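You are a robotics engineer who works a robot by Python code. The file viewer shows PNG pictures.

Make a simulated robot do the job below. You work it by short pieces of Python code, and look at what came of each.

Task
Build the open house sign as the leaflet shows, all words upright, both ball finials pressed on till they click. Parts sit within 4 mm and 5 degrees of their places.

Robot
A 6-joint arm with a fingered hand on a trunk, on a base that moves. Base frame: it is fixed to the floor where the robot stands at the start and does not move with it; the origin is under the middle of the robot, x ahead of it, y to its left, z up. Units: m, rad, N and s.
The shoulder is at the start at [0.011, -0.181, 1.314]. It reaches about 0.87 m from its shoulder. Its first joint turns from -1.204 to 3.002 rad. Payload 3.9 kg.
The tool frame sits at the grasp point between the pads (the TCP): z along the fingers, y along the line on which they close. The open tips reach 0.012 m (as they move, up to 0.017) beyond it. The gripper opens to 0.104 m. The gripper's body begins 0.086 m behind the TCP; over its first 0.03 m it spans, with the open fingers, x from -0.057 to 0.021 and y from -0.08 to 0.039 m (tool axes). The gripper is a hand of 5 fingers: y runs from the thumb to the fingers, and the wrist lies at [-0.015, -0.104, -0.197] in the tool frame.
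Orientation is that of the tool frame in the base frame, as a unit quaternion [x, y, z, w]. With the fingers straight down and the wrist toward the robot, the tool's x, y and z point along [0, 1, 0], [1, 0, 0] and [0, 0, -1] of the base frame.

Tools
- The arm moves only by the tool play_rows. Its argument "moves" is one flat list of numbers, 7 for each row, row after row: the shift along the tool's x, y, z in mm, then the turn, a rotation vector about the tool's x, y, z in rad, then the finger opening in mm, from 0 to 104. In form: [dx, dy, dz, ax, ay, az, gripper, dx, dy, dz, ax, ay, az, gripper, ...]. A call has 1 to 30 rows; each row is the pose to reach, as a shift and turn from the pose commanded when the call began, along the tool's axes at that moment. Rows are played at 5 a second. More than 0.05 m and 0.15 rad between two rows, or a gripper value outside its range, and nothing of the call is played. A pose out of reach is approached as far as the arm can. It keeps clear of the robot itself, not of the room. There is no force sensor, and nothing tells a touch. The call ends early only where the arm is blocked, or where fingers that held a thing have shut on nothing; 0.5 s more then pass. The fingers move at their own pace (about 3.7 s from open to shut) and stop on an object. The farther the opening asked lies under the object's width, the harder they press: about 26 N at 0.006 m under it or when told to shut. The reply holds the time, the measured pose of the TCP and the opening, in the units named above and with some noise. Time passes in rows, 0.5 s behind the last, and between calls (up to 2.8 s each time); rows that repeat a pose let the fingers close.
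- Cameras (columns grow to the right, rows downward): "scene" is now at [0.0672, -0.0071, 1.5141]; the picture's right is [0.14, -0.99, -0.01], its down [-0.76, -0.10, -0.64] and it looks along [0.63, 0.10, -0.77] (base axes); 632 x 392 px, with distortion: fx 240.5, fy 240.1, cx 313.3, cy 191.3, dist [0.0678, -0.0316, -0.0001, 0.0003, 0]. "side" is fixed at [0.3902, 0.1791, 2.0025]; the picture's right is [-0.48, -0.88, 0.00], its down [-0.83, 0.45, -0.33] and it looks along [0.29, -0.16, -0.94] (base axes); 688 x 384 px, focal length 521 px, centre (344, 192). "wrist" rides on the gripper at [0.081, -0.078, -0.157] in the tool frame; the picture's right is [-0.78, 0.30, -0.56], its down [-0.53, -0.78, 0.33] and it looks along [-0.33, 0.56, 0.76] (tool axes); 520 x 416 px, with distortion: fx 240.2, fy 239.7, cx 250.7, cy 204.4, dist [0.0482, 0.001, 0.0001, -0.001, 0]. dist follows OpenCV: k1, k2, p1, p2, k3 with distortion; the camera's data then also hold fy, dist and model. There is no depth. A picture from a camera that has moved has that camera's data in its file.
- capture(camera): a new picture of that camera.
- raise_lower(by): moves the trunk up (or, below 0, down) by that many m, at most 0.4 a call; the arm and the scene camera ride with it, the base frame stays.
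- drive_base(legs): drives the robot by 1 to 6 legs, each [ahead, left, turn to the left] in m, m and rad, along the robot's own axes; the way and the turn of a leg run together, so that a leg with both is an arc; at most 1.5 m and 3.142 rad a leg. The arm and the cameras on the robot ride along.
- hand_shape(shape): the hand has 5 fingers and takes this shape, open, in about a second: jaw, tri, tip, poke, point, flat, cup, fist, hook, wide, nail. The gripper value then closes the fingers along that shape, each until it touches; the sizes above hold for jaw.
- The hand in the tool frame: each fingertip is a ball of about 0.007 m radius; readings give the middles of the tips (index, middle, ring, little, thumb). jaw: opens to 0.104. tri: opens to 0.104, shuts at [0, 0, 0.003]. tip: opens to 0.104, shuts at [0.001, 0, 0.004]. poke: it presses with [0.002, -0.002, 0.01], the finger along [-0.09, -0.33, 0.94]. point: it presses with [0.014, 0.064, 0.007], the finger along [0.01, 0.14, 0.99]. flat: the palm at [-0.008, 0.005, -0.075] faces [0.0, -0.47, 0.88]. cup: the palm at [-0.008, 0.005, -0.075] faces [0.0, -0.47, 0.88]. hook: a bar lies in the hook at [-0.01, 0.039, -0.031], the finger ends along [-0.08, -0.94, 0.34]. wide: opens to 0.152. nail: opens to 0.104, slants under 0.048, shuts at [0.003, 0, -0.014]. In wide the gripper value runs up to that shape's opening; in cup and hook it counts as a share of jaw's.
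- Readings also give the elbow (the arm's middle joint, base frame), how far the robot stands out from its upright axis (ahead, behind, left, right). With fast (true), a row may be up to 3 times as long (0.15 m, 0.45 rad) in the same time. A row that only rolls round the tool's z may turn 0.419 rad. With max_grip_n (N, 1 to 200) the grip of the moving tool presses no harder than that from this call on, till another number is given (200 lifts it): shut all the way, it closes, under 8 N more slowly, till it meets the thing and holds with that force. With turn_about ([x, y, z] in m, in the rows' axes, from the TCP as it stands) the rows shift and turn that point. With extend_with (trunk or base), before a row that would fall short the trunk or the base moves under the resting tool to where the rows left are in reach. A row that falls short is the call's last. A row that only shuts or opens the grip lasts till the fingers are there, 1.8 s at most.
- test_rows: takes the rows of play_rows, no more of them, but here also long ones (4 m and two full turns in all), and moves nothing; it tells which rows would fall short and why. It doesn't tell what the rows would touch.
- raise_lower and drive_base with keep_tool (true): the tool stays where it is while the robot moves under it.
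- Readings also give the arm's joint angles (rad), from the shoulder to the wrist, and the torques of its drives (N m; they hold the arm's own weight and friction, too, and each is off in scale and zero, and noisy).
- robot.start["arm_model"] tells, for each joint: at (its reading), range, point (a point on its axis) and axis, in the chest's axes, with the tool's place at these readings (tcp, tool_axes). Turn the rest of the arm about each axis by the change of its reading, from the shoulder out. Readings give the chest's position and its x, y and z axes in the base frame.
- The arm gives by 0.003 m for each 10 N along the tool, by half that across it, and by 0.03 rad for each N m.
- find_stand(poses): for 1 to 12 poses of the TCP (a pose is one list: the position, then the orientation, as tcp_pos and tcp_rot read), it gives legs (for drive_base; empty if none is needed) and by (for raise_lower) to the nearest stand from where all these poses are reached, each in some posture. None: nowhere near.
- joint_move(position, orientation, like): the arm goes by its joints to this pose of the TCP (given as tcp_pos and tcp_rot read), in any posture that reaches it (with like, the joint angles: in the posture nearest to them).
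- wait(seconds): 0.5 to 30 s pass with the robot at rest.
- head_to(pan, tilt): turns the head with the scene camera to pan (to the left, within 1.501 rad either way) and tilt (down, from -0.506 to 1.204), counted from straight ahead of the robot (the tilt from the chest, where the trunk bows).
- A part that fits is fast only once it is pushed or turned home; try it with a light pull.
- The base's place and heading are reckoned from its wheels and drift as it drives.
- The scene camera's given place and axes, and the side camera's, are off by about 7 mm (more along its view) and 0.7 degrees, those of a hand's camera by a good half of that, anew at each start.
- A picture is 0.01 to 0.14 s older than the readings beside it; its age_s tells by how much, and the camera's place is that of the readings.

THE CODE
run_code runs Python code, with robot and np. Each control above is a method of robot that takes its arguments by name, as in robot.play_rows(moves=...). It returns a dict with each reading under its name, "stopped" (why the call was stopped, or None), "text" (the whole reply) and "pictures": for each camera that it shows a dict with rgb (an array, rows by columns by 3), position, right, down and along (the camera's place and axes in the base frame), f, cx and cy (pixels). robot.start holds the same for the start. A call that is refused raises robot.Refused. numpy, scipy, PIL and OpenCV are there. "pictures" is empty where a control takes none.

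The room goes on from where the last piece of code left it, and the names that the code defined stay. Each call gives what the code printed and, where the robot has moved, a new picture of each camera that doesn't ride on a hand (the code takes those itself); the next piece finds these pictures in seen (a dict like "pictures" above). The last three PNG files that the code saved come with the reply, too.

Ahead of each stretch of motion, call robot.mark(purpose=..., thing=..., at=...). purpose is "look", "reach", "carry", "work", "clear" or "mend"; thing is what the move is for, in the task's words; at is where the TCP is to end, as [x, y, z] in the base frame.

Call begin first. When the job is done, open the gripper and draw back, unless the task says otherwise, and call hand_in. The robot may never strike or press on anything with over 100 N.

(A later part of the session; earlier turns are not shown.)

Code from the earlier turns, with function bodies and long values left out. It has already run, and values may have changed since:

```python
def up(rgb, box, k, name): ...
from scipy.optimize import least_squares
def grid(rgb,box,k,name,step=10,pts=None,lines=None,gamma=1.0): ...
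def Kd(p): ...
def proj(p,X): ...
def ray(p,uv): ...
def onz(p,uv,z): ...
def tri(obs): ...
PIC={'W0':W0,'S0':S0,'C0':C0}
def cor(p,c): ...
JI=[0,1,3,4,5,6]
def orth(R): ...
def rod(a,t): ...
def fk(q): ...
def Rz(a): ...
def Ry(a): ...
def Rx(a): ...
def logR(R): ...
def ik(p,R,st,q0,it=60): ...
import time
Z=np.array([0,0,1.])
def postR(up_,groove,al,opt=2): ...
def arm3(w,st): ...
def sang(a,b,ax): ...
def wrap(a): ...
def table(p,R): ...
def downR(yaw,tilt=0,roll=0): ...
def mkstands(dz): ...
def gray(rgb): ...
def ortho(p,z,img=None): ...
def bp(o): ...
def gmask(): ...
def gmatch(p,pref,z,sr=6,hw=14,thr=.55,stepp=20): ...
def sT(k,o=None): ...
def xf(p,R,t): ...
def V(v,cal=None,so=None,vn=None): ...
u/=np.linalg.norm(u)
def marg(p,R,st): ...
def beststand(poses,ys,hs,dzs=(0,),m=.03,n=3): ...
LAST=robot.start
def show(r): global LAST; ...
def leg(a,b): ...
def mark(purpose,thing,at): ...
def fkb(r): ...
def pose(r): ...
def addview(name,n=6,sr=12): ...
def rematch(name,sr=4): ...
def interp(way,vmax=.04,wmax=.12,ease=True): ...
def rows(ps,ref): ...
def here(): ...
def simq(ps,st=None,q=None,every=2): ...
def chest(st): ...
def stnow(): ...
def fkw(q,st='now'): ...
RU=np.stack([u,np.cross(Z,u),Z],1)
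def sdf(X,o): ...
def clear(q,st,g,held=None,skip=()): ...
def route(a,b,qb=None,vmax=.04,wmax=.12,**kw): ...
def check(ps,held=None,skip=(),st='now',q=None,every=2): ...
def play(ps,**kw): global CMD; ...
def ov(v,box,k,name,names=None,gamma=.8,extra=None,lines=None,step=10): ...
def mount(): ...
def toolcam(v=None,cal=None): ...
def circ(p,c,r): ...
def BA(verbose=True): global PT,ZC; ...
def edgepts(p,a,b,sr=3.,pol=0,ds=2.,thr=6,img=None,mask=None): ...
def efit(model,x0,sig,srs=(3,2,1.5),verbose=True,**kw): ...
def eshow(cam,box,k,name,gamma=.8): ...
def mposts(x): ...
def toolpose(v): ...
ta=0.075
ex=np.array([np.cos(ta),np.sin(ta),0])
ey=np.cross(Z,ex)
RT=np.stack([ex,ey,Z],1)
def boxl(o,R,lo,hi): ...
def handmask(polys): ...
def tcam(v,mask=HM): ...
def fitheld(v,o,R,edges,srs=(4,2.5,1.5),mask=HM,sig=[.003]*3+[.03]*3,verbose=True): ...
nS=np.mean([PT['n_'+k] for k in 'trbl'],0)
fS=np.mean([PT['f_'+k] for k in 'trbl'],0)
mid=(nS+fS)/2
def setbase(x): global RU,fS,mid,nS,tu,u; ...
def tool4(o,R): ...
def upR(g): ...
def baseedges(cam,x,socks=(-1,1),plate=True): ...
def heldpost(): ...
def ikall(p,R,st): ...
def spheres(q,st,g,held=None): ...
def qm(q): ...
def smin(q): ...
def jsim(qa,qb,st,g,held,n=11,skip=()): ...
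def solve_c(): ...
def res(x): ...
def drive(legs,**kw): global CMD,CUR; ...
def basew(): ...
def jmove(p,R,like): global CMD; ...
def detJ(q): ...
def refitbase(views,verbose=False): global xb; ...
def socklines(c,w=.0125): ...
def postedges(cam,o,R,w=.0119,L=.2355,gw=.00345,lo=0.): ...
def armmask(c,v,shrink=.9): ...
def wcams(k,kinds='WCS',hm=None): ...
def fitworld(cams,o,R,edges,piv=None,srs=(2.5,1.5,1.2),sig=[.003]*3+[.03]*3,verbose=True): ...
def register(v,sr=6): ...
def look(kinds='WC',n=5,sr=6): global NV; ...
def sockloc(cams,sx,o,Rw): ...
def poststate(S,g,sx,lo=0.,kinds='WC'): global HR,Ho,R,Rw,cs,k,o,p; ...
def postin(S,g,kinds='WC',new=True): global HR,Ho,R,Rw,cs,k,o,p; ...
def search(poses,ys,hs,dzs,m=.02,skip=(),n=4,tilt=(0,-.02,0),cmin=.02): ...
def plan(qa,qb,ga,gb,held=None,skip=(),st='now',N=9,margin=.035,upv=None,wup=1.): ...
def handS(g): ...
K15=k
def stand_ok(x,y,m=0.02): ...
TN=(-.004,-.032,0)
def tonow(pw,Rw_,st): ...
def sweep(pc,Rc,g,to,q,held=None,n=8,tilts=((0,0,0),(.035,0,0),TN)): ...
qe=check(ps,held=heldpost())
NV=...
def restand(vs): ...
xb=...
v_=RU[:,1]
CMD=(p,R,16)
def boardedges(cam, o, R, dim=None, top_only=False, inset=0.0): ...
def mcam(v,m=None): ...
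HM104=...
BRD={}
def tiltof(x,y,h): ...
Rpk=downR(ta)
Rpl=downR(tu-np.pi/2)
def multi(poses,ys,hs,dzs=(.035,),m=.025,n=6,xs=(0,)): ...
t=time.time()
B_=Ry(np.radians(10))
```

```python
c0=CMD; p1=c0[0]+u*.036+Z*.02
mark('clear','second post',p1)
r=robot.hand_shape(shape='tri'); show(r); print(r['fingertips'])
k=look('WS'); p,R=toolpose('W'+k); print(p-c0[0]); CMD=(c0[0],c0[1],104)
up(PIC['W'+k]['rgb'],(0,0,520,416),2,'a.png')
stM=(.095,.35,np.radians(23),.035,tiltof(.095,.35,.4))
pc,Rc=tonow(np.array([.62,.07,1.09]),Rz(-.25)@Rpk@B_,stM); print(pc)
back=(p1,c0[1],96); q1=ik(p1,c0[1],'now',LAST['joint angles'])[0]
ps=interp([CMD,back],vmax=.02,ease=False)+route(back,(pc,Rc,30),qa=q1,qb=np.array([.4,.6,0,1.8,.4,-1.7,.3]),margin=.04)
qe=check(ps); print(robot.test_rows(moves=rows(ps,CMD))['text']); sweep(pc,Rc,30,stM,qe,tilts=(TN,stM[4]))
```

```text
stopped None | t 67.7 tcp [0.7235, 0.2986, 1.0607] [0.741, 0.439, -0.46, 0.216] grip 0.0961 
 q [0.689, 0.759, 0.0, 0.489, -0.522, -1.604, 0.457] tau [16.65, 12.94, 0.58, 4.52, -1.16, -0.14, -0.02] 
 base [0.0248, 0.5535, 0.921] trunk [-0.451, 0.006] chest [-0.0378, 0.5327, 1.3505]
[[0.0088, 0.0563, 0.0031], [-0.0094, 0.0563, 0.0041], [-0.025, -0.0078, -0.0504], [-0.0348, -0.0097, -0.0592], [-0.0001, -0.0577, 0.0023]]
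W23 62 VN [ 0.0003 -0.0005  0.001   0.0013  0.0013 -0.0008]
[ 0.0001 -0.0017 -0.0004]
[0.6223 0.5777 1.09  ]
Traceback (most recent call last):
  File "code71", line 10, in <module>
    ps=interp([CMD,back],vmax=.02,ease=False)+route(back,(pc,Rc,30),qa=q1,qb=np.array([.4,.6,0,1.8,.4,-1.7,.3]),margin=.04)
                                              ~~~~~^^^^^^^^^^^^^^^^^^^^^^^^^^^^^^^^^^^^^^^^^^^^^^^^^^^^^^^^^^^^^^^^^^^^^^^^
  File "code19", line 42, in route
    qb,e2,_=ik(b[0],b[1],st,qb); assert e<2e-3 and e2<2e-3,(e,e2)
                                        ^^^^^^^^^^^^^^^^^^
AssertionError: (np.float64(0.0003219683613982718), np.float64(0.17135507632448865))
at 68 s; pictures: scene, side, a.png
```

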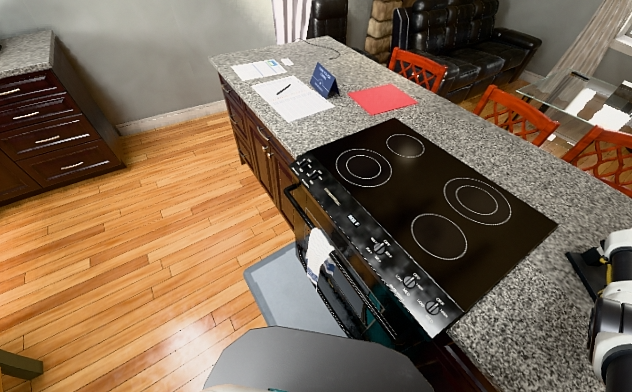

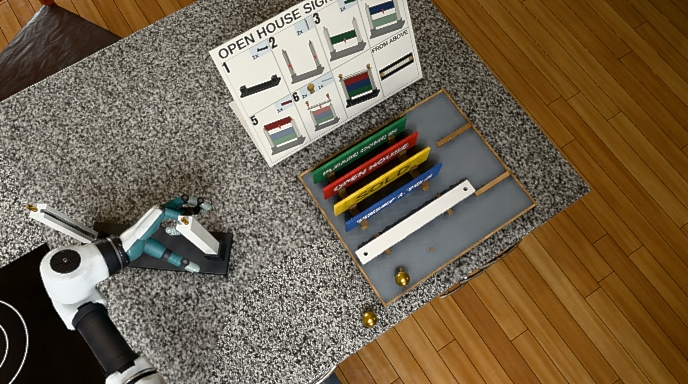

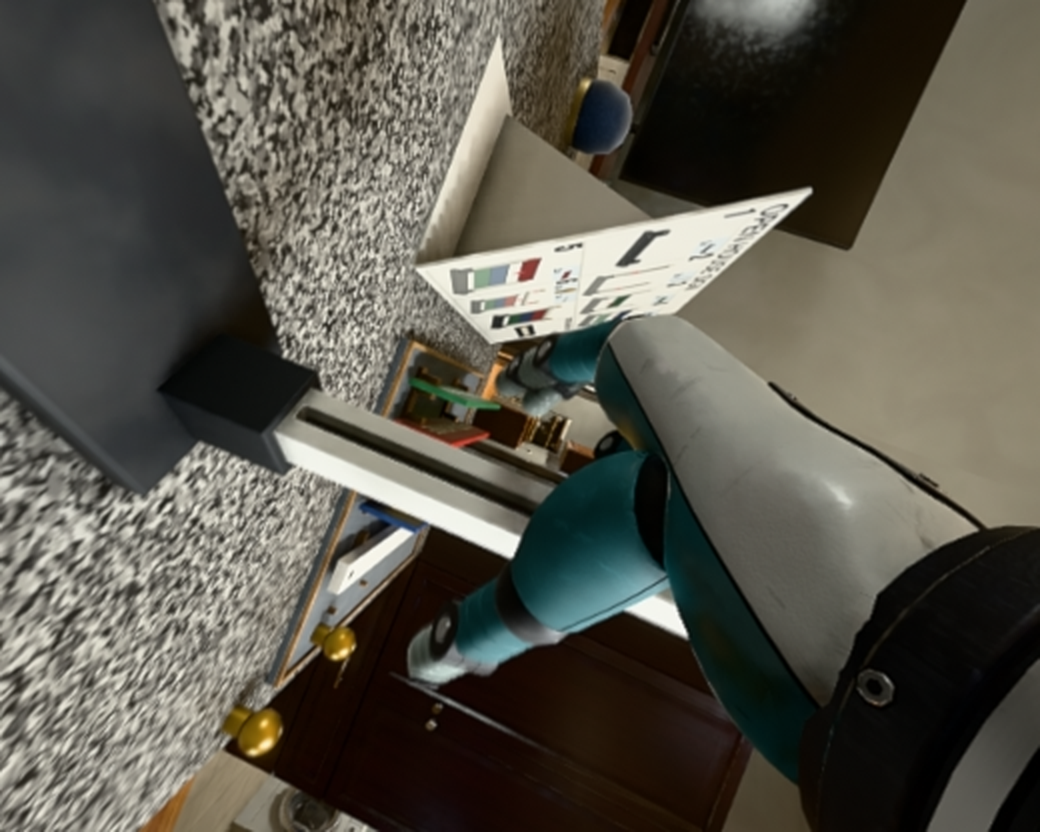

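```python
def basechk(cams,socks=(-1,1)):
    d=efit(lambda x:sum([baseedges(c,xb+np.r_[x,np.zeros(7)],socks=socks) for c in cams],[]),[0,0,0],[.003,.003,.02],srs=(3,2,1.5),verbose=False); print('base moved',d[:2]*1000,d[2]); return d
cs=wcams(k,'WS',HM104); basechk(cs[:1],(-1,)); basechk(cs[1:])
def handS(g):
    h=g/2000+.007; k_=.033+.39*(g-20)/1000
    return np.array([[.009,h,.004,.008],[-.009,h,.004,.008],[-.026,-.005,-.048,.01],[-.036,-.008,-.057,.01],[0,-h,.003,.008],
      [.009,(h+k_)/2+.003,-.012,.009],[-.009,(h+k_)/2+.003,-.012,.009],[0,-h*.62-.019,-.021,.010],
      [.0,k_,-.035,.013],[-.037,.02,-.045,.018],[0,-.036,-.055,.02],[-.015,.005,-.088,.042],[-.015,-.035,-.118,.042],[-.015,-.075,-.158,.042],[.086,-.086,-.168,.026]])
def res(x):
    q=np.zeros(7); q[JI]=x; p_,R_=fkw(q); return np.r_[(p_-[.6,.42,1.1])*10,(q[1]-.8),(q[5]+1.7)*2,q[4]-.1,q[6]-.4]
qc=np.zeros(7); qc[JI]=least_squares(res,[.3,.8,1.8,.2,-1.7,.4]).x; print(qc,smin(qc)); pc,Rc=fkw(qc); print(pc,Rc)
ps=interp([CMD,back],vmax=.02,ease=False)+route(back,(pc,Rc,50),qa=q1,qb=qc,margin=.04)
qe=check(ps,every=1); print(robot.test_rows(moves=rows(ps,CMD))['text']); sweep(pc,Rc,50,stM,qe,tilts=(TN,stM[4]))
```

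```text
base moved [ 0.4712 -0.3815] -0.005450871075761915
base moved [-0.2846  0.0742] -0.0006393151501882319
[-0.4332  1.0714  0.      2.1134 -0.0913 -1.7866  0.3423] 0.01813970587811472
[0.6087 0.4291 1.0863] [[-0.3603  0.8741  0.3257]
 [ 0.2761  0.4334 -0.8578]
 [-0.891  -0.2191 -0.3975]]
0 [0.734 0.317 1.066] [ 0.74  0.75  0.45 -0.56 -1.6   0.46] err 0.0000 clear 0.012 postN 9
1 [0.74  0.327 1.073] [ 0.84  0.73  0.33 -0.63 -1.56  0.47] err 0.0000 clear 0.023 postN 9
2 [0.747 0.336 1.08 ] [ 1.04  0.71  0.05 -0.77 -1.45  0.55] err 0.0003 clear 0.035 postN 9
3 [0.749 0.342 1.079] [ 1.08  0.71  0.03 -0.76 -1.44  0.58] err 0.0059 clear 0.041 postN 9
4 [0.749 0.353 1.076] [ 1.19  0.71  0.03 -0.77 -1.37  0.63] err 0.0658 clear 0.031 postF 12
5 [0.743 0.365 1.074] [ 1.33  0.72  0.03 -0.82 -1.29  0.64] err 0.1469 clear 0.034 postF 11
6 [0.733 0.373 1.074] [ 1.27  0.71  0.03 -0.75 -1.35  0.49] err 0.2257 clear 0.024 postF 12
7 [0.721 0.38  1.075] [ 0.34  0.83  1.22 -0.16 -1.78  0.38] err 0.0000 clear 0.049 postN 1
8 [0.708 0.386 1.076] [ 0.21  0.86  1.38 -0.12 -1.8   0.37] err 0.0000 clear 0.051 postN 1
9 [0.694 0.392 1.078] [ 0.1   0.89  1.53 -0.1  -1.81  0.36] err 0.0000 clear 0.056 postN 1
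10 [0.68  0.398 1.08 ] [-0.01  0.92  1.66 -0.09 -1.81  0.35] err 0.0000 clear 0.064 postN 1
11 [0.664 0.404 1.081] [-0.12  0.95  1.78 -0.08 -1.81  0.35] err 0.0000 clear 0.077 postN 1
12 [0.648 0.411 1.083] [-0.22  0.99  1.89 -0.08 -1.8   0.35] err 0.0000 clear 0.092 postN 1
13 [0.631 0.419 1.085] [-0.32  1.02  1.99 -0.08 -1.8   0.34] err 0.0000 clear 0.110 postN 1
14 [0.616 0.426 1.086] [-0.39  1.05  2.07 -0.09 -1.79  0.34] err 0.0000 clear 0.126 postN 1
15 [0.609 0.429 1.086] [-0.43  1.07  2.11 -0.09 -1.79  0.34] err 0.0000 clear 0.134 postN 1
every row is in reach
fingertips at the last pose, as now bent (base frame): [[0.656, 0.448, 1.066], [0.664, 0.443, 1.082], [0.594, 0.462, 1.135], [0.595, 0.464, 1.147], [0.555, 0.398, 1.102]]
[0.028 0.559] [0.609 0.429 1.086] | e0 q2 1.06 q6 -1.78 0.134 postN | e0 q2 0.69 q6 -1.83 0.127 counter
[0.044 0.532] [0.614 0.359 1.086] | e0 q2 1.01 q6 -1.78 0.079 postN | e0 q2 0.68 q6 -1.84 0.079 postN
[0.058 0.504] [0.613 0.289 1.086] | e0 q2 0.97 q6 -1.79 0.047 postN | e0 q2 0.67 q6 -1.84 0.047 postN
[0.07  0.474] [0.608 0.218 1.086] | e0 q2 0.94 q6 -1.79 0.060 postN | e0 q2 0.66 q6 -1.85 0.060 postN
[0.08  0.444] [0.597 0.149 1.086] | e0 q2 0.91 q6 -1.79 0.088 postN | e0 q2 0.65 q6 -1.85 0.088 postN
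[0.087 0.413] [0.581 0.08  1.086] | e0 q2 0.88 q6 -1.79 0.085 blue | e0 q2 0.65 q6 -1.85 0.085 blue
[0.092 0.382] [0.56  0.013 1.086] | e0 q2 0.86 q6 -1.80 0.083 blue | e0 q2 0.64 q6 -1.86 0.083 blue
[0.095 0.35 ] [ 0.534 -0.052  1.086] | e0 q2 0.83 q6 -1.80 0.098 blue | e0 q2 0.64 q6 -1.86 0.098 blue
at 68 s; pictures: scene, side
```

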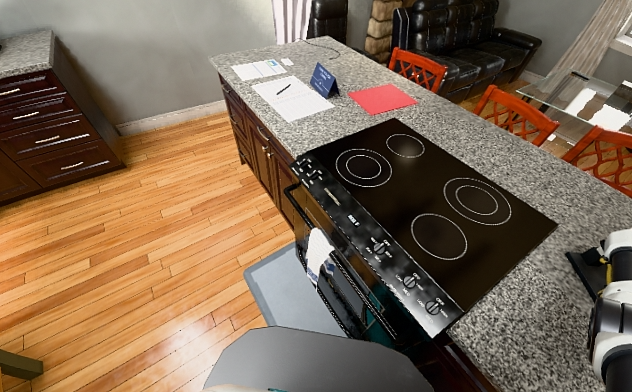

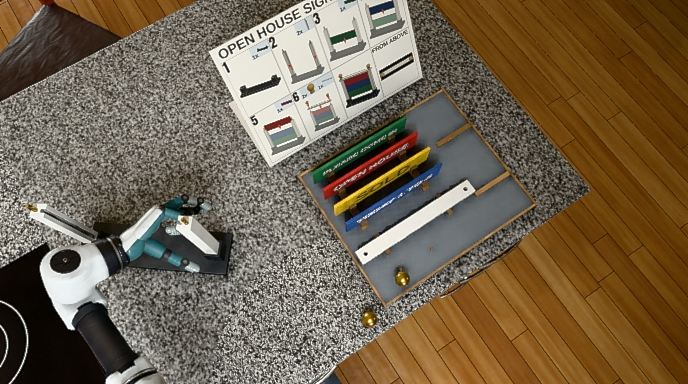

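```python
def res(x):
    q=np.zeros(7); q[JI]=x; p_,R_=fkw(q); return np.r_[(p_-[.575,.5,1.075])*10,(q[0]-.1)*2,(q[5]+1.72)*2,(q[4]-.15)*.5,(q[6]-.4)]
qc=np.zeros(7); qc[JI]=least_squares(res,[.3,.8,1.8,.2,-1.7,.4]).x; print(qc,smin(qc)); pc,Rc=fkw(qc); print(pc,Rc)
back=(c0[0]+u*.012+v_*.008+Z*.006,c0[1],96); q1=ik(back[0],c0[1],'now',LAST['joint angles'])[0]
ps=[back]+route(back,(pc,Rc,60),qa=q1,qb=qc,margin=.03,vmax=.035)
qe=check(ps,every=1); print(robot.test_rows(moves=rows(ps,CMD))['text']); sweep(pc,Rc,60,stM,qe,tilts=(TN,stM[4]))
```

```text
[-0.0172  0.5661  0.      2.0114 -0.4276 -1.8336  0.3373] 0.0778131630529885
[0.5919 0.5135 1.0704] [[-0.1225  0.9707  0.2067]
 [ 0.7022  0.232  -0.6732]
 [-0.7014  0.0627 -0.71  ]]
0 [0.727 0.321 1.066] [ 0.68  0.75  0.55 -0.52 -1.66  0.45] err 0.0000 clear 0.010 postN 9
1 [0.73  0.332 1.066] [ 0.64  0.74  0.62 -0.52 -1.66  0.44] err 0.0000 clear 0.021 postN 9
2 [0.733 0.355 1.066] [ 0.58  0.72  0.76 -0.51 -1.68  0.43] err 0.0001 clear 0.034 postN 1
3 [0.727 0.384 1.065] [ 0.48  0.69  0.95 -0.51 -1.71  0.41] err 0.0000 clear 0.054 postN 1
4 [0.714 0.411 1.063] [ 0.38  0.67  1.15 -0.5  -1.74  0.39] err 0.0000 clear 0.074 postN 1
5 [0.695 0.436 1.063] [ 0.29  0.65  1.33 -0.49 -1.77  0.38] err 0.0001 clear 0.093 postF 8
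6 [0.673 0.458 1.063] [ 0.2   0.63  1.51 -0.48 -1.8   0.37] err 0.0001 clear 0.109 postF 8
7 [0.649 0.477 1.064] [ 0.13  0.61  1.68 -0.46 -1.81  0.36] err 0.0000 clear 0.129 counter 18
8 [0.624 0.495 1.066] [ 0.06  0.59  1.83 -0.45 -1.83  0.35] err 0.0000 clear 0.126 counter 17
9 [0.603 0.508 1.069] [ 0.01  0.58  1.95 -0.43 -1.83  0.34] err 0.0000 clear 0.126 counter 17
10 [0.592 0.514 1.07 ] [-0.02  0.57  2.01 -0.43 -1.83  0.34] err 0.0000 clear 0.127 counter 17
every row is in reach
fingertips at the last pose, as now bent (base frame): [[0.648, 0.526, 1.068], [0.652, 0.513, 1.08], [0.578, 0.527, 1.129], [0.577, 0.524, 1.142], [0.534, 0.495, 1.068]]
[0.028 0.559] [0.592 0.514 1.07 ] | e0 q2 0.57 q6 -1.83 0.128 counter | e0 q2 0.36 q6 -1.82 0.099 counter
[0.044 0.532] [0.603 0.444 1.07 ] | e0 q2 0.55 q6 -1.83 0.126 counter | e0 q2 0.35 q6 -1.82 0.097 counter
[0.058 0.504] [0.609 0.375 1.07 ] | e0 q2 0.54 q6 -1.83 0.081 postN | e0 q2 0.34 q6 -1.83 0.081 postN
[0.07  0.474] [0.61  0.305 1.07 ] | e0 q2 0.53 q6 -1.82 0.044 postN | e0 q2 0.34 q6 -1.83 0.044 postN
[0.08  0.444] [0.606 0.235 1.07 ] | e0 q2 0.51 q6 -1.82 0.055 postN | e0 q2 0.33 q6 -1.83 0.055 postN
[0.087 0.413] [0.596 0.165 1.07 ] | e0 q2 0.50 q6 -1.82 0.091 postN | e0 q2 0.32 q6 -1.83 0.091 postN
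[0.092 0.382] [0.581 0.097 1.07 ] | e0 q2 0.49 q6 -1.82 0.082 blue | e0 q2 0.31 q6 -1.83 0.082 blue
[0.095 0.35 ] [0.562 0.03  1.07 ] | e0 q2 0.47 q6 -1.82 0.075 blue | e0 q2 0.31 q6 -1.83 0.075 blue
at 68 s; pictures: scene, side
```

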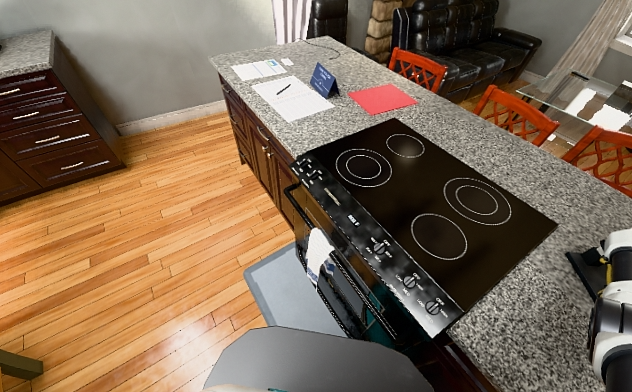

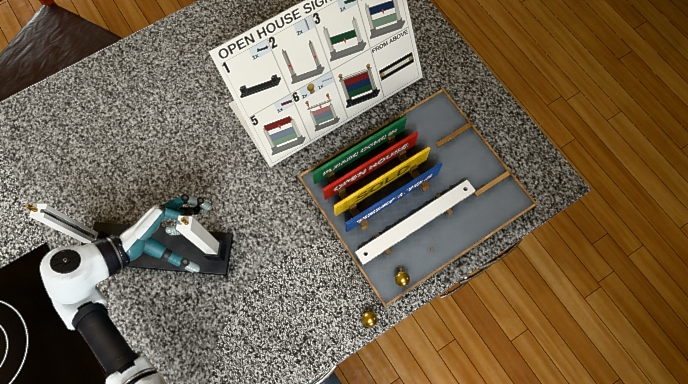

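```python
mark('clear','second post',pc)
r=play(ps)
if r['stopped'] is None:
    k=look('WS'); K24=k; up(PIC['W'+k]['rgb'],(0,0,520,416),2,'b.png')
    mark('reach','green board',BRD['gr'][0]-.013*Z)
    via=(.042,.45,np.radians(38))
    r=drive([leg(basew(),via),leg(via,stM)])
    NV+=1; k=str(NV); addview('W'+k,sr=16); addview('C'+k,sr=16); addview('S'+k); restand(['W'+k,'C'+k]); K25=k
    up(PIC['W'+k]['rgb'],(0,0,520,416),2,'a.png')
```

```text
stopped None | t 70.7 tcp [0.5912, 0.5091, 1.0719] [0.589, 0.714, -0.217, 0.311] grip 0.0604 
 q [0.03, 0.552, 0.0, 1.96, -0.431, -1.831, 0.321] tau [12.0, 9.13, 0.48, 4.45, -1.1, 0.15, -0.05] 
 base [0.0247, 0.5536, 0.921] trunk [-0.451, 0.006] chest [-0.0417, 0.533, 1.3504]
 err vs cmd mm [2.8875 2.1809 0.7507] rot [ 0.0017  0.0074 -0.0188] []
{"joints allow a turn about the tool's z of": [1.047, -0.698]}
W24 132 VN [-0.0011 -0.     -0.0002 -0.002   0.0049  0.0012]
stopped None | t 73.9 tcp [0.568, 0.0171, 1.0725] [0.747, 0.547, -0.29, 0.243] grip 0.061 
 q [0.138, 0.319, 0.0, 1.963, -0.712, -1.836, 0.113] tau [14.1, 4.2, 0.5, 5.03, -1.08, 0.26, -0.02] 
 base [0.0884, 0.3396, 0.4] trunk [-0.451, 0.006] chest [0.0424, 0.289, 1.352]
 chest z axis [-0.0148, -0.03, 0.9994]
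W25 1 (array([0.002 , 0.0005]), np.float64(0.883629560470581))
C25 242 (array([-0.0001,  0.0032]), np.float64(0.7411735951900482))
stand 5 [ 0.0037  0.0059 -0.0001  0.0002  0.0001 -0.0026] {'C25': (249, array([ 0.    ,  0.0001,  0.0001,  0.0002, -0.0003,  0.0003]))} [0.0921 0.3455 0.3974]
at 74 s; pictures: scene, side, b.png, a.png
```

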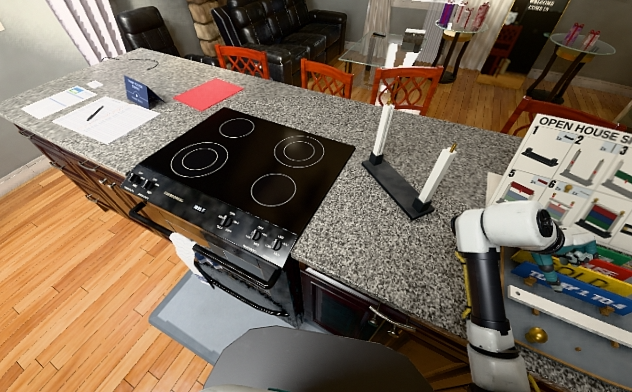

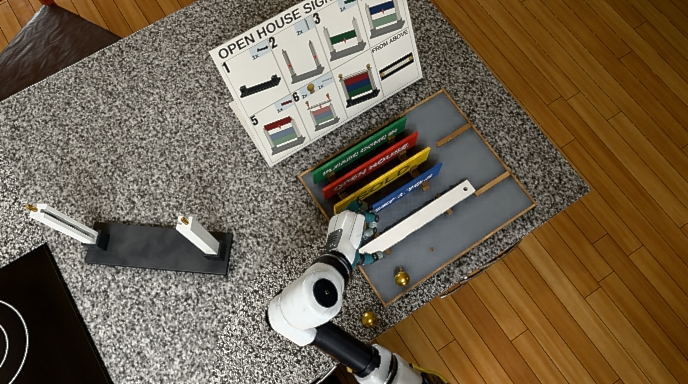

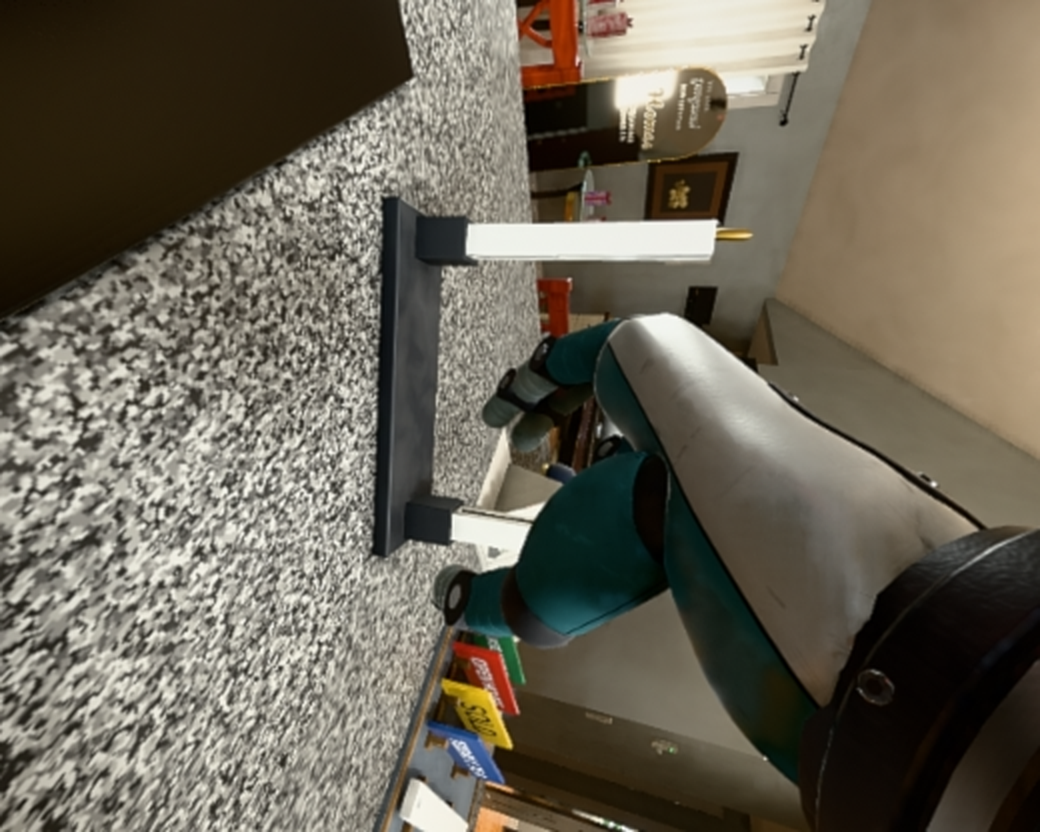

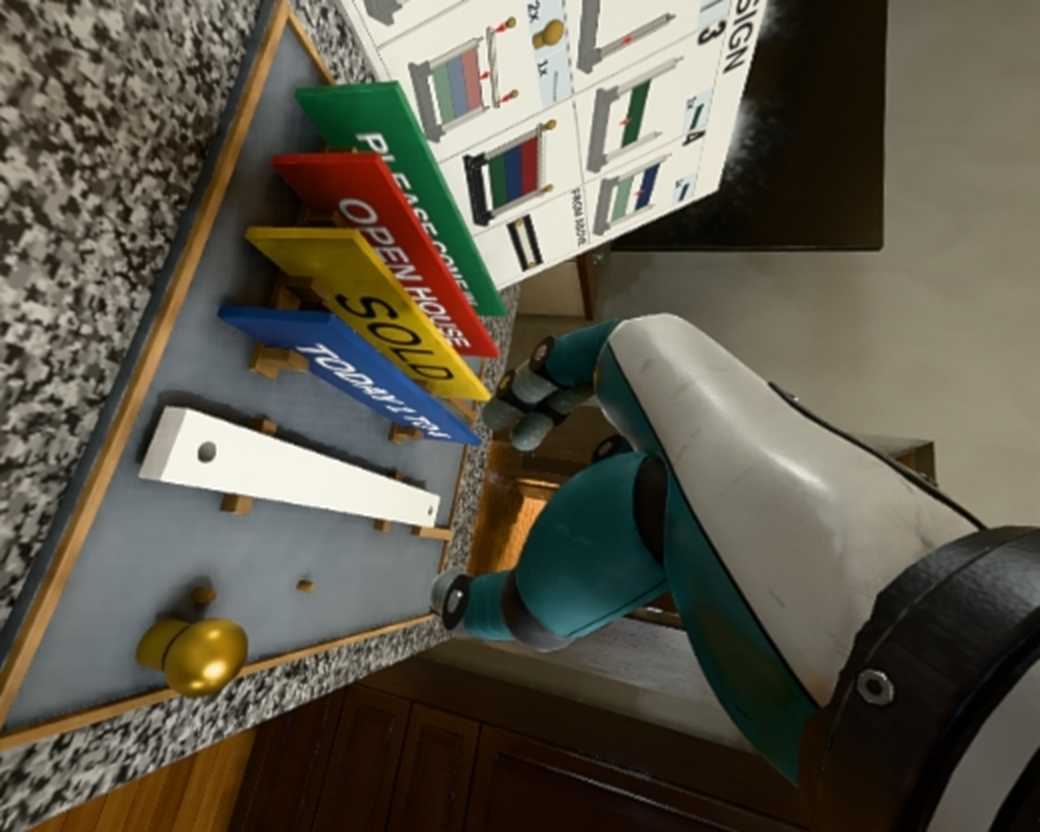

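```python
c24=mcam('W'+K24,HM104); c25=mcam('C'+K25); s25=mcam('S'+K25); c23=mcam('W23',HM104)
POST={}
for nm,S_,g in (('F',fS,-u),('N',nS,u)):
    o,Rw=fitworld([c24,c25,s25]+([c23] if nm=='N' else []),S_-.045*Z,upR(g),lambda c,o,R:postedges(c,o,R,lo=.052),piv=S_,sig=[.0005,.0005,.002,.02,.02,.02]); POST[nm]=(o,Rw)
    print(nm,(o-S_)@RU*1000,logR(Rw@upR(g).T)@RU,'top',(o+Rw[:,0]*.2355-mid)@RU*1000)
for be in (0,5,10,15):
    B_=Ry(np.radians(be)); print('beta',be)
    for nm,(p_,R_) in dict(gr=(BRD['gr'][0]-.013*Z,Rpk@B_),red=(BRD['red'][0]+.02*Z,Rpk@B_),blue=(BRD['blue'][0]-.013*Z,Rpk@B_),blue2=(BRD['blue'][0]+.01*Z,Rpk@B_),hi=(np.r_[mid[:2],1.23],Rpl@B_),lo=(np.r_[mid[:2],1.025],Rpl@B_)).items():
        q,e,_=ik(p_,R_,'now',[.7,.4,0,1.2,.2,-1.6,.3]); print('  ',nm,np.round(q[JI],2),'e%.1f s%.3f'%(e*1000,smin(q)))
w=V('W'+K25); grid(w['rgb'],(100,30,260,230),6,'a.png',lines=[proj(w,np.linspace(a,b,8)) for n in BRD for a,b in boxl(*BRD[n],(-.1195,-.003,-.06),(.1195,.003,0))])
```

```text
fit [-0.0009 -0.0003  0.0002 -0.0044  0.0057  0.0197] 
 sd [0.0002 0.0001 0.0002 0.001  0.002  0.0048] 
 edges [(19, 0.13), (35, 0.09), (20, -0.25), (38, -0.14), (19, 0.21), (17, -0.07), (3, 0.09), (3, 0.25), (6, 0.01), (7, -0.01), (15, -0.08), (7, 0.02), (15, -0.09), (7, 0.48), (15, 0.63), (3, 0.06), (9, -0.09), (16, -0.36), (9, -0.03), (19, -0.08), (8, 0.24), (18, 0.33), (5, 0.04)]
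F [ -1.0851   0.6388 -44.7919] [0.0023 0.0069 0.0197] top [125.6581   0.1189 190.702 ]
fit [-0.0003  0.0001 -0.0006  0.0016 -0.0025 -0.0052] 
 sd [0.0001 0.0002 0.0006 0.0015 0.0007 0.0022] 
 edges [(10, 0.11), None, (11, -1.11), None, (9, 1.05), None, None, None, None, (8, 0.14), (17, 0.16), (8, -0.0), (17, -0.01), (8, -0.03), (16, -0.1), (3, -0.05), (5, 0.35), (11, 0.37), (6, -0.15), (11, -0.16), (5, 0.15), (11, -0.14), (3, 0.11), (40, 0.07), (20, 0.04), (44, 0.02), (12, -0.1), (34, -0.16), (8, 0.04), None, None, None]
N [  0.0525   0.2203 -45.6473] [-0.0012 -0.0028 -0.0052] top [-125.7175    0.4955  189.8516]
beta 0
   gr [ 0.37  0.87  1.19  0.75 -1.04  0.04] e0.0 s0.070
   red [ 0.03  1.13  1.51  0.91 -0.97  0.33] e0.0 s0.051
   blue [-0.64  1.56  1.84  1.04 -0.43  0.73] e154.7 s0.010
   blue2 [-0.59  1.59  1.89  1.12 -0.49  0.7 ] e174.5 s0.015
   hi [ 1.39 -0.2   0.47 -0.65 -1.6   1.07] e0.0 s0.043
   lo [ 1.14 -0.18  0.3  -0.72 -1.25  1.31] e0.1 s0.027
beta 5
   gr [ 0.38  0.89  1.14  0.87 -1.03  0.  ] e0.0 s0.065
   red [ 0.02  1.16  1.47  1.05 -0.92  0.3 ] e0.0 s0.048
   blue [-0.79  1.69  1.8   1.22 -0.21  0.74] e141.9 s0.022
   blue2 [-0.53  1.54  1.82  1.23 -0.51  0.62] e142.5 s0.005
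   hi [ 1.3  -0.2   0.67 -0.63 -1.62  1.05] e0.0 s0.065
   lo [ 1.01 -0.18  0.56 -0.69 -1.28  1.26] e0.0 s0.054
beta 10
   gr [ 0.41  0.91  1.08  0.99 -1.03 -0.04] e0.0 s0.059
   red [ 0.02  1.19  1.43  1.19 -0.89  0.24] e0.0 s0.046
   blue [-0.89  1.9   1.36  2.86 -0.19 -0.79] e58.2 s0.001
   blue2 [-0.64  1.65  1.8   1.39 -0.31  0.6 ] e145.8 s0.017
   hi [ 1.23 -0.2   0.82 -0.61 -1.62  1.05] e0.0 s0.081
   lo [ 0.93 -0.18  0.72 -0.66 -1.26  1.24] e0.0 s0.072
beta 15
   gr [ 0.45  0.92  1.01  1.1  -1.04 -0.11] e0.0 s0.052
   red [ 0.04  1.2   1.37  1.33 -0.88  0.17] e0.0 s0.046
   blue [-0.81  1.81  1.37  2.81 -0.26 -0.61] e44.1 s0.001
   blue2 [-0.79  1.85  1.35  2.86 -0.29 -0.62] e42.5 s0.002
   hi [ 1.16 -0.19  0.95 -0.58 -1.61  1.06] e0.0 s0.094
   lo [ 0.86 -0.17  0.84 -0.62 -1.24  1.24] e0.0 s0.086
at 74 s; pictures: a.png
```

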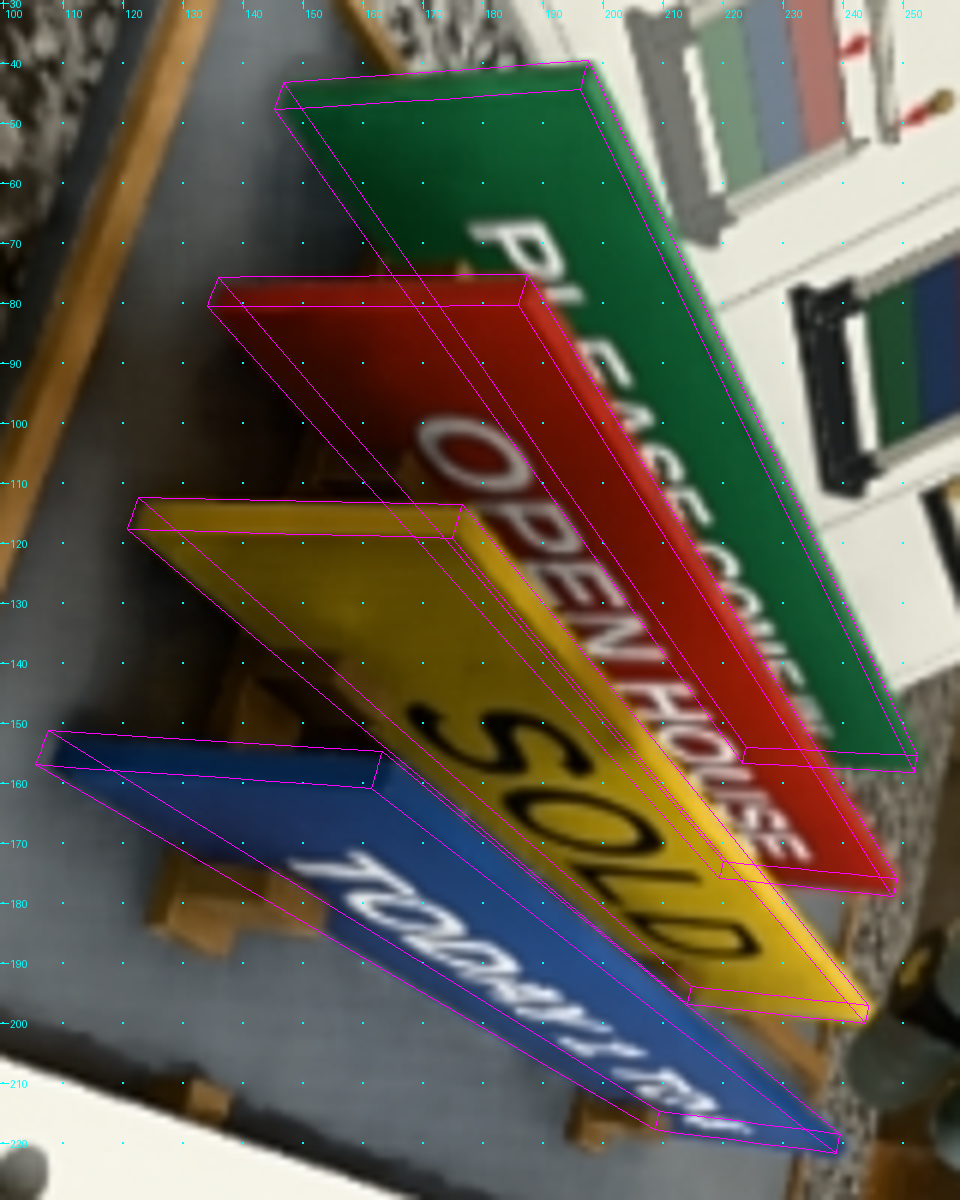

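```python
B_=Ry(np.radians(8)); RG=downR(ta-.003)@B_; gG=BRD['gr'][0]-.013*Z
CMD=(*here(),60)
ps=route(CMD,(gG+.04*Z,RG,18),qb=np.array([.4,.9,0,1.1,.95,-1.05,0]),margin=.035); check(ps)
tr=robot.test_rows(moves=rows(ps+[(gG,RG,18)],CMD))['text']; print(tr)
if tr.startswith('every'):
    r=play(ps); print(r['fingertips'])
    k=look('WC'); p,R=toolpose('W'+k); print((p-CMD[0])@RT*1000,logR(R@RG.T)); print(((np.array(r['fingertips'])@R.T+p-BRD['gr'][0])@RT*1000).round(1))
    w=V('W'+k); grid(w['rgb'],(60,120,380,400),4,'a.png',lines=[proj(w,np.linspace(a,b,8)) for n in ('gr','red') for a,b in boxl(*BRD[n],(-.1195,-.003,-.06),(.1195,.003,0))],step=20)
```

```text
0 [0.585 0.018 1.07 ] [ 0.14  0.36  1.96 -0.64 -1.82  0.12] err 0.0000 clear 0.067 blue 0
2 [ 0.649 -0.     1.061] [ 0.2   0.52  1.84 -0.31 -1.7   0.1 ] err 0.0000 clear 0.054 yel 0
4 [ 0.71  -0.022  1.053] [ 0.28  0.7   1.68  0.07 -1.53  0.09] err 0.0001 clear 0.047 red 0
6 [ 0.747 -0.039  1.048] [ 0.35  0.83  1.52  0.41 -1.37  0.07] err 0.0001 clear 0.044 gr 0
8 [ 0.766 -0.053  1.039] [ 0.39  0.91  1.37  0.69 -1.23  0.06] err 0.0000 clear 0.038 gr 0
10 [ 0.771 -0.064  1.021] [ 0.39  0.96  1.23  0.92 -1.12  0.05] err 0.0000 clear 0.023 gr 1
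11 [ 0.771 -0.066  1.015] [ 0.39  0.96  1.2   0.96 -1.1   0.05] err 0.0000 clear 0.017 gr 1
every row is in reach
fingertips at the last pose, as now bent (base frame): [[0.801, -0.055, 0.976], [0.801, -0.07, 0.974], [0.759, -0.098, 1.031], [0.759, -0.111, 1.035], [0.727, -0.068, 0.976]]
stopped None | t 76.8 tcp [0.7663, -0.068, 1.0181] [0.681, 0.73, 0.045, -0.046] grip 0.0182 
 q [0.4, 0.948, 0.0, 1.206, 0.927, -1.107, 0.061] tau [16.72, 13.85, 0.31, 4.24, -0.73, 0.48, -0.21] 
 base [0.0883, 0.3398, 0.4] trunk [-0.451, 0.006] chest [0.0423, 0.2881, 1.3528]
 err vs cmd mm [-1.6222  2.0279  2.4622] rot [-0.0105 -0.0037 -0.0054] []
{"joints allow a turn about the tool's z of": [1.745, -0.524]}
[[0.009, 0.0163, 0.0041], [-0.0095, 0.0159, 0.0033], [-0.0247, -0.0058, -0.0558], [-0.0362, -0.008, -0.0624], [-0.0004, -0.0158, 0.0024]]
W26 8 VN [-0.0003  0.0004 -0.0005 -0.0004 -0.0021 -0.0006]
C26 277 VN [-0.0005  0.0003  0.0001  0.0002  0.      0.    ]
[-3.207   1.5067  2.6173] [-0.0087 -0.003  -0.0031]
[[ 13.2  10.9  26.8]
 [ 12.6  -7.6  25.1]
 [ -9.3 -30.2  81.7]
 [-11.6 -42.5  86.7]
 [-19.    1.5  27.1]]
at 77 s; pictures: scene, side, a.png
```

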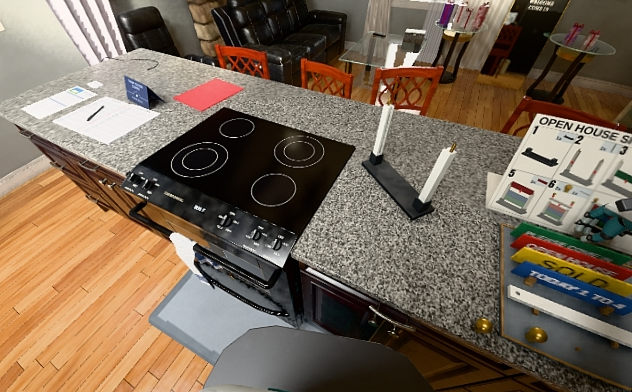

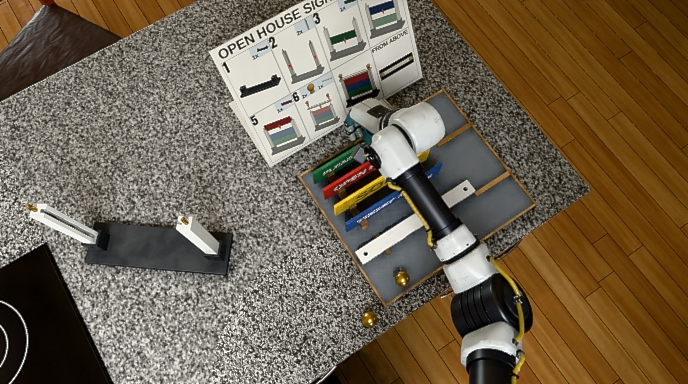

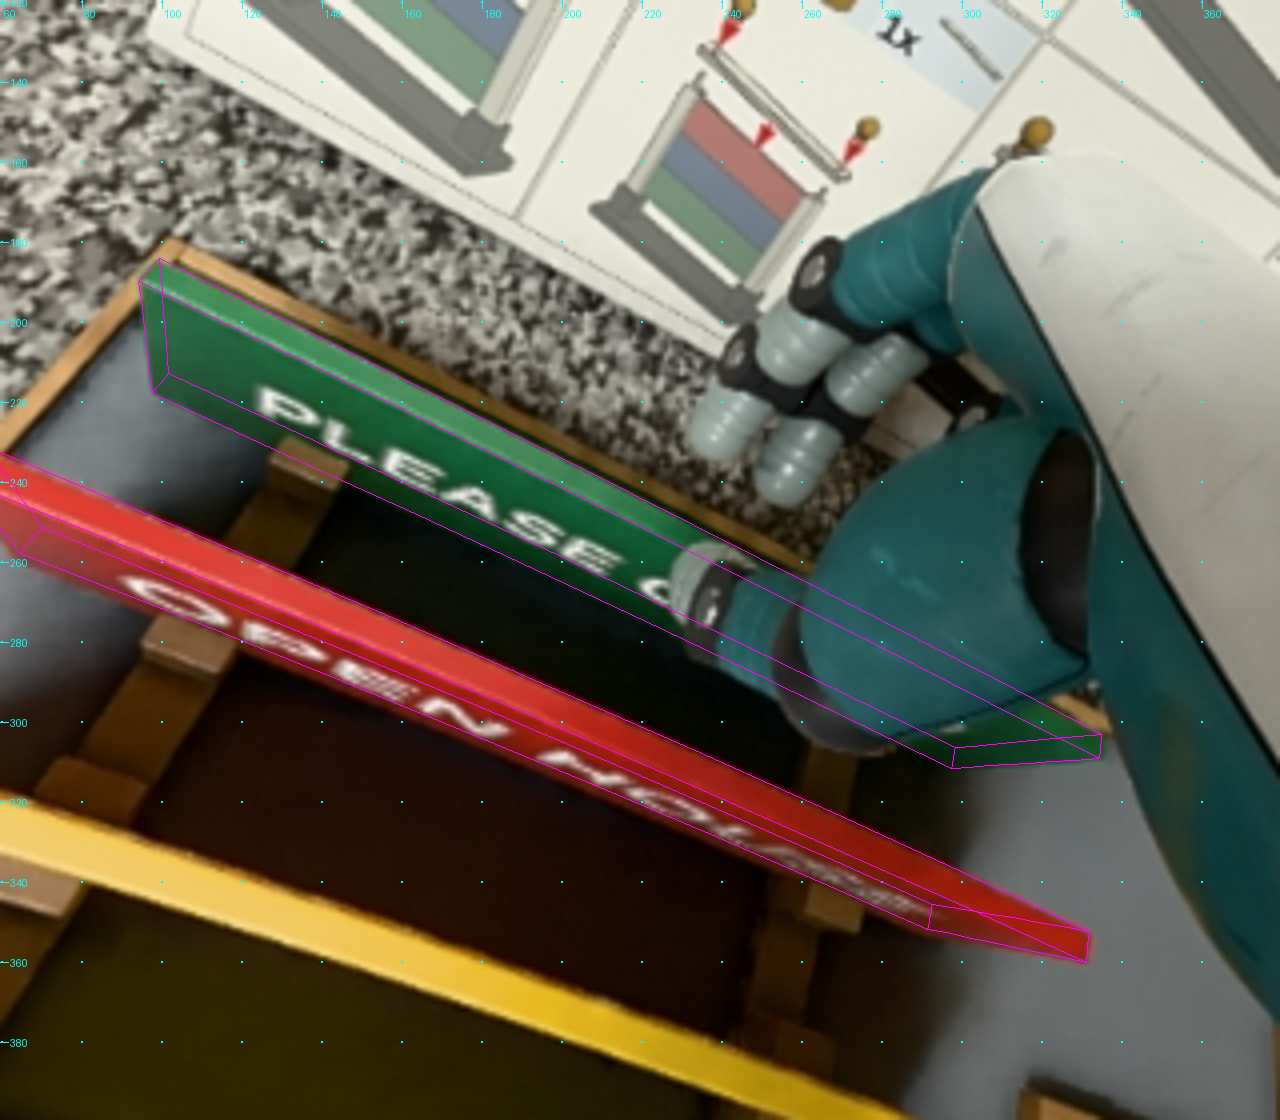

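```python
K26=k; CMD=(p,R,18); BD=np.array([.239,.0057,.060])
r=play([(gG+h*Z,RG,18) for h in (.03,.016,.006,0)]+[(gG,RG,0),(gG,RG,0)]); print(r['fingertips'])
k=look('W'); p,R=toolpose('W'+k); print((p-CMD[0])@RT*1000,logR(R@RG.T)); print(((np.array(r['fingertips'])@R.T+p-BRD['gr'][0])@RT*1000).round(1))
w=V('W'+k); grid(w['rgb'],(20,100,380,380),3,'a.png',lines=[proj(w,np.linspace(a,b,8)) for n in ('gr','red') for a,b in boxl(*BRD[n],(-.1195,-.003,-.06),(.1195,.003,0))],step=20)
```

```text
stopped None | t 79.8 tcp [0.7698, -0.0676, 0.9734] [0.68, 0.73, 0.049, -0.05] grip 0.0002 
 q [0.429, 0.878, 0.0, 1.077, 0.911, -1.035, -0.031] tau [15.87, 14.36, 0.46, 4.74, -0.57, 0.46, -0.2] 
 base [0.0883, 0.3398, 0.4] trunk [-0.451, 0.006] chest [0.0425, 0.2884, 1.3528]
 err vs cmd mm [ 1.8766  2.4272 -2.2379] rot [ 0.0009 -0.0034 -0.004 ] []
{"joints allow a turn about the tool's z of": [1.571, -0.349]}
[[0.0102, 0.0063, 0.0053], [-0.0104, 0.0071, 0.0035], [-0.025, -0.0062, -0.0636], [-0.0364, -0.0074, -0.0674], [-0.0003, -0.0079, 0.0036]]
W27 few matches 2
[ 1.463   2.5259 -1.5495] [ 0.0025 -0.0032 -0.0054]
[[  7.9  13.3 -18.3]
 [  8.5  -7.3 -19.5]
 [ -5.2 -31.2  44.9]
 [ -6.5 -43.   47. ]
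 [ -6.4   2.8 -18.2]]
at 80 s; pictures: scene, side, a.png
```

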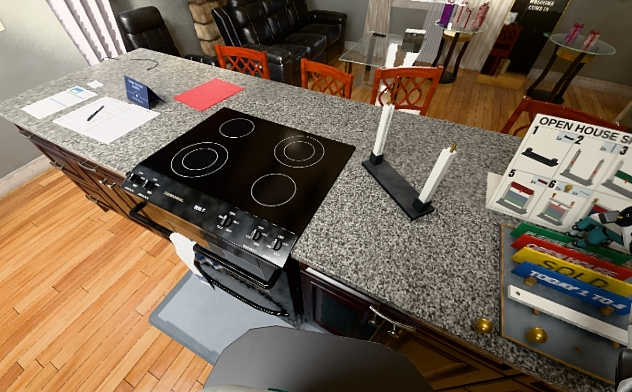

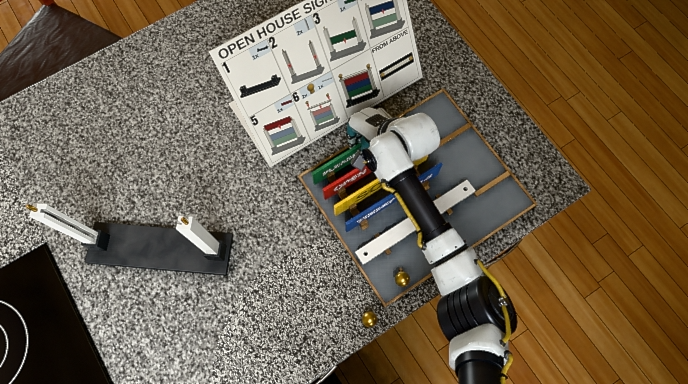

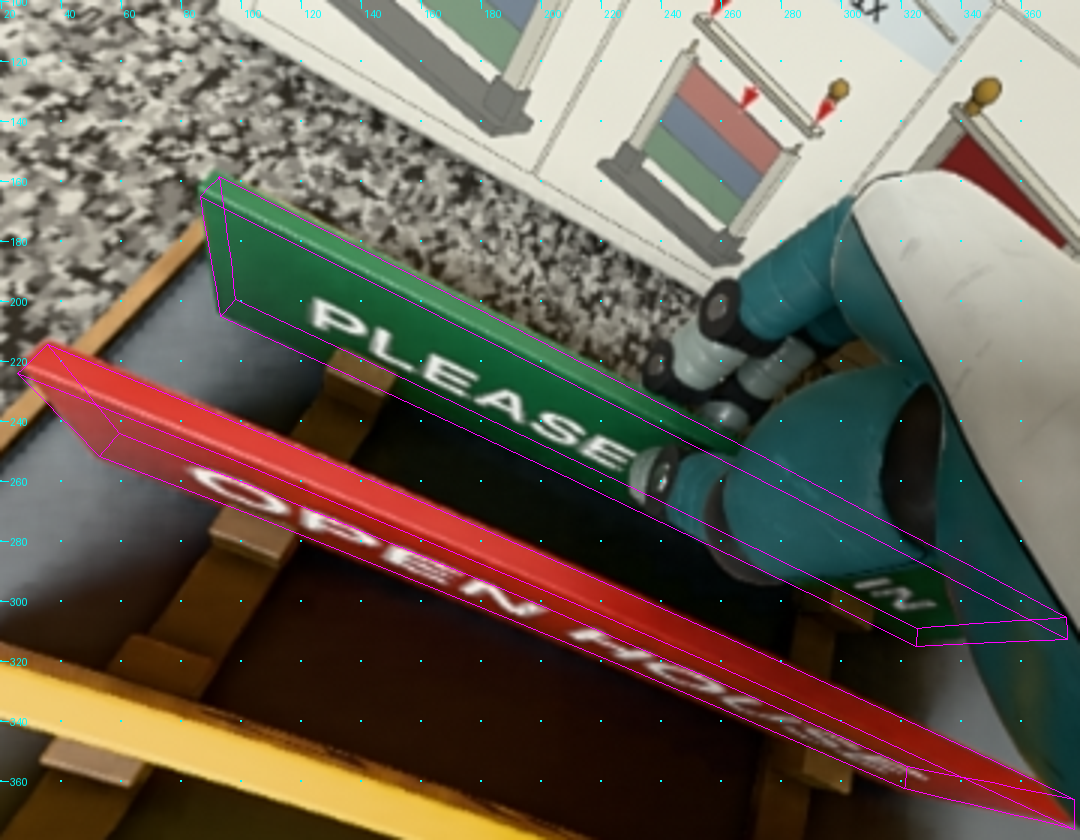

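```python
Ho,HR=R.T@(BRD['gr'][0]-p),R.T@BRD['gr'][1]
def brdR(): return np.stack([u,np.cross(Z,u),Z],1)
ZG=mid[2]+.003
mark('carry','green board',tool4(np.r_[mid[:2],ZG+.06],brdR())[0])
r=play([(gG+h*Z-ex*.001,RG,0) for h in (.006,.016,.03)]); print(r['fingertips'])
HM0=handmask([[(229,258),(235,247),(246,248),(262,252),(272,240),(290,226),(315,222),(298,215),(270,243),(250,243),(232,228),(250,195),(298,165),(305,158),(340,155),(520,260),(520,416),(400,416),(395,385),(355,345),(333,288),(290,294),(272,296),(255,280),(236,273)]])
def boardedges(cam,o,R,dim=None,top_only=False,inset=0.):
    L,T,H=BD if dim is None else dim; l,t=L/2,T/2
    f=lambda *c:o+R@np.array(c); c=R.T@(cam['position']-o); sy=1 if c[1]>0 else -1; E=[]
    for a,b in ((-l+.003+inset,0),(0,l-.003-inset)):
        E.append((cam,f(a,-sy*t,0),f(b,-sy*t,0)))
        if not top_only: E.append((cam,f(a,sy*t,-H),f(b,sy*t,-H)))
    if not inset:
      for sx in (-1,1):
        s2=-sy if sx*c[0]>l else sy
        E.append((cam,f(sx*l,s2*t,-.002),f(sx*l,s2*t,-.02 if top_only else -H+.002)))
    return E
k=look('W'); p,R=toolpose('W'+k)
Ho2,HR2=fitheld('W'+k,Ho,HR,boardedges,srs=(6,4,2.5,1.5),mask=HM0,sig=[.002]*3+[.06]*3); print(Ho2-Ho,logR(HR2@HR.T)); eshow(fitheld.cam,(20,100,380,380),3,'a.png')
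```

```text
stopped None | t 81.8 tcp [0.7658, -0.0659, 1.0072] [0.678, 0.731, 0.051, -0.054] grip 0.0002 
 q [0.408, 0.93, 0.0, 1.171, 0.937, -1.093, 0.031] tau [16.25, 14.78, 0.51, 4.96, -0.55, 0.52, -0.11] 
 base [0.0883, 0.3398, 0.4] trunk [-0.451, 0.006] chest [0.0424, 0.2881, 1.3528]
 err vs cmd mm [-1.12    4.2062  1.5627] rot [ 0.0094 -0.0006  0.0005] []
{"joints allow a turn about the tool's z of": [1.745, -0.524]}
[[0.0078, 0.0067, 0.0055], [-0.0104, 0.0071, 0.0035], [-0.0253, -0.0044, -0.0655], [-0.0378, -0.0056, -0.0714], [-0.0015, -0.0079, 0.0032]]
W28 8 VN [-0.0003  0.0009 -0.0005  0.     -0.0022 -0.0005]
fit [ 0.0041  0.0027  0.0029  0.0339 -0.0638  0.0199] 
 sd [0.0007 0.0004 0.0008 0.0033 0.0097 0.0042] 
 edges [None, (22, -0.0), (43, -0.01), (53, -0.0), (6, 0.07), (16, -0.05)]
[0.0051 0.0032 0.0028] [ 0.0339 -0.0638  0.0199]
at 82 s; pictures: scene, side, a.png
```

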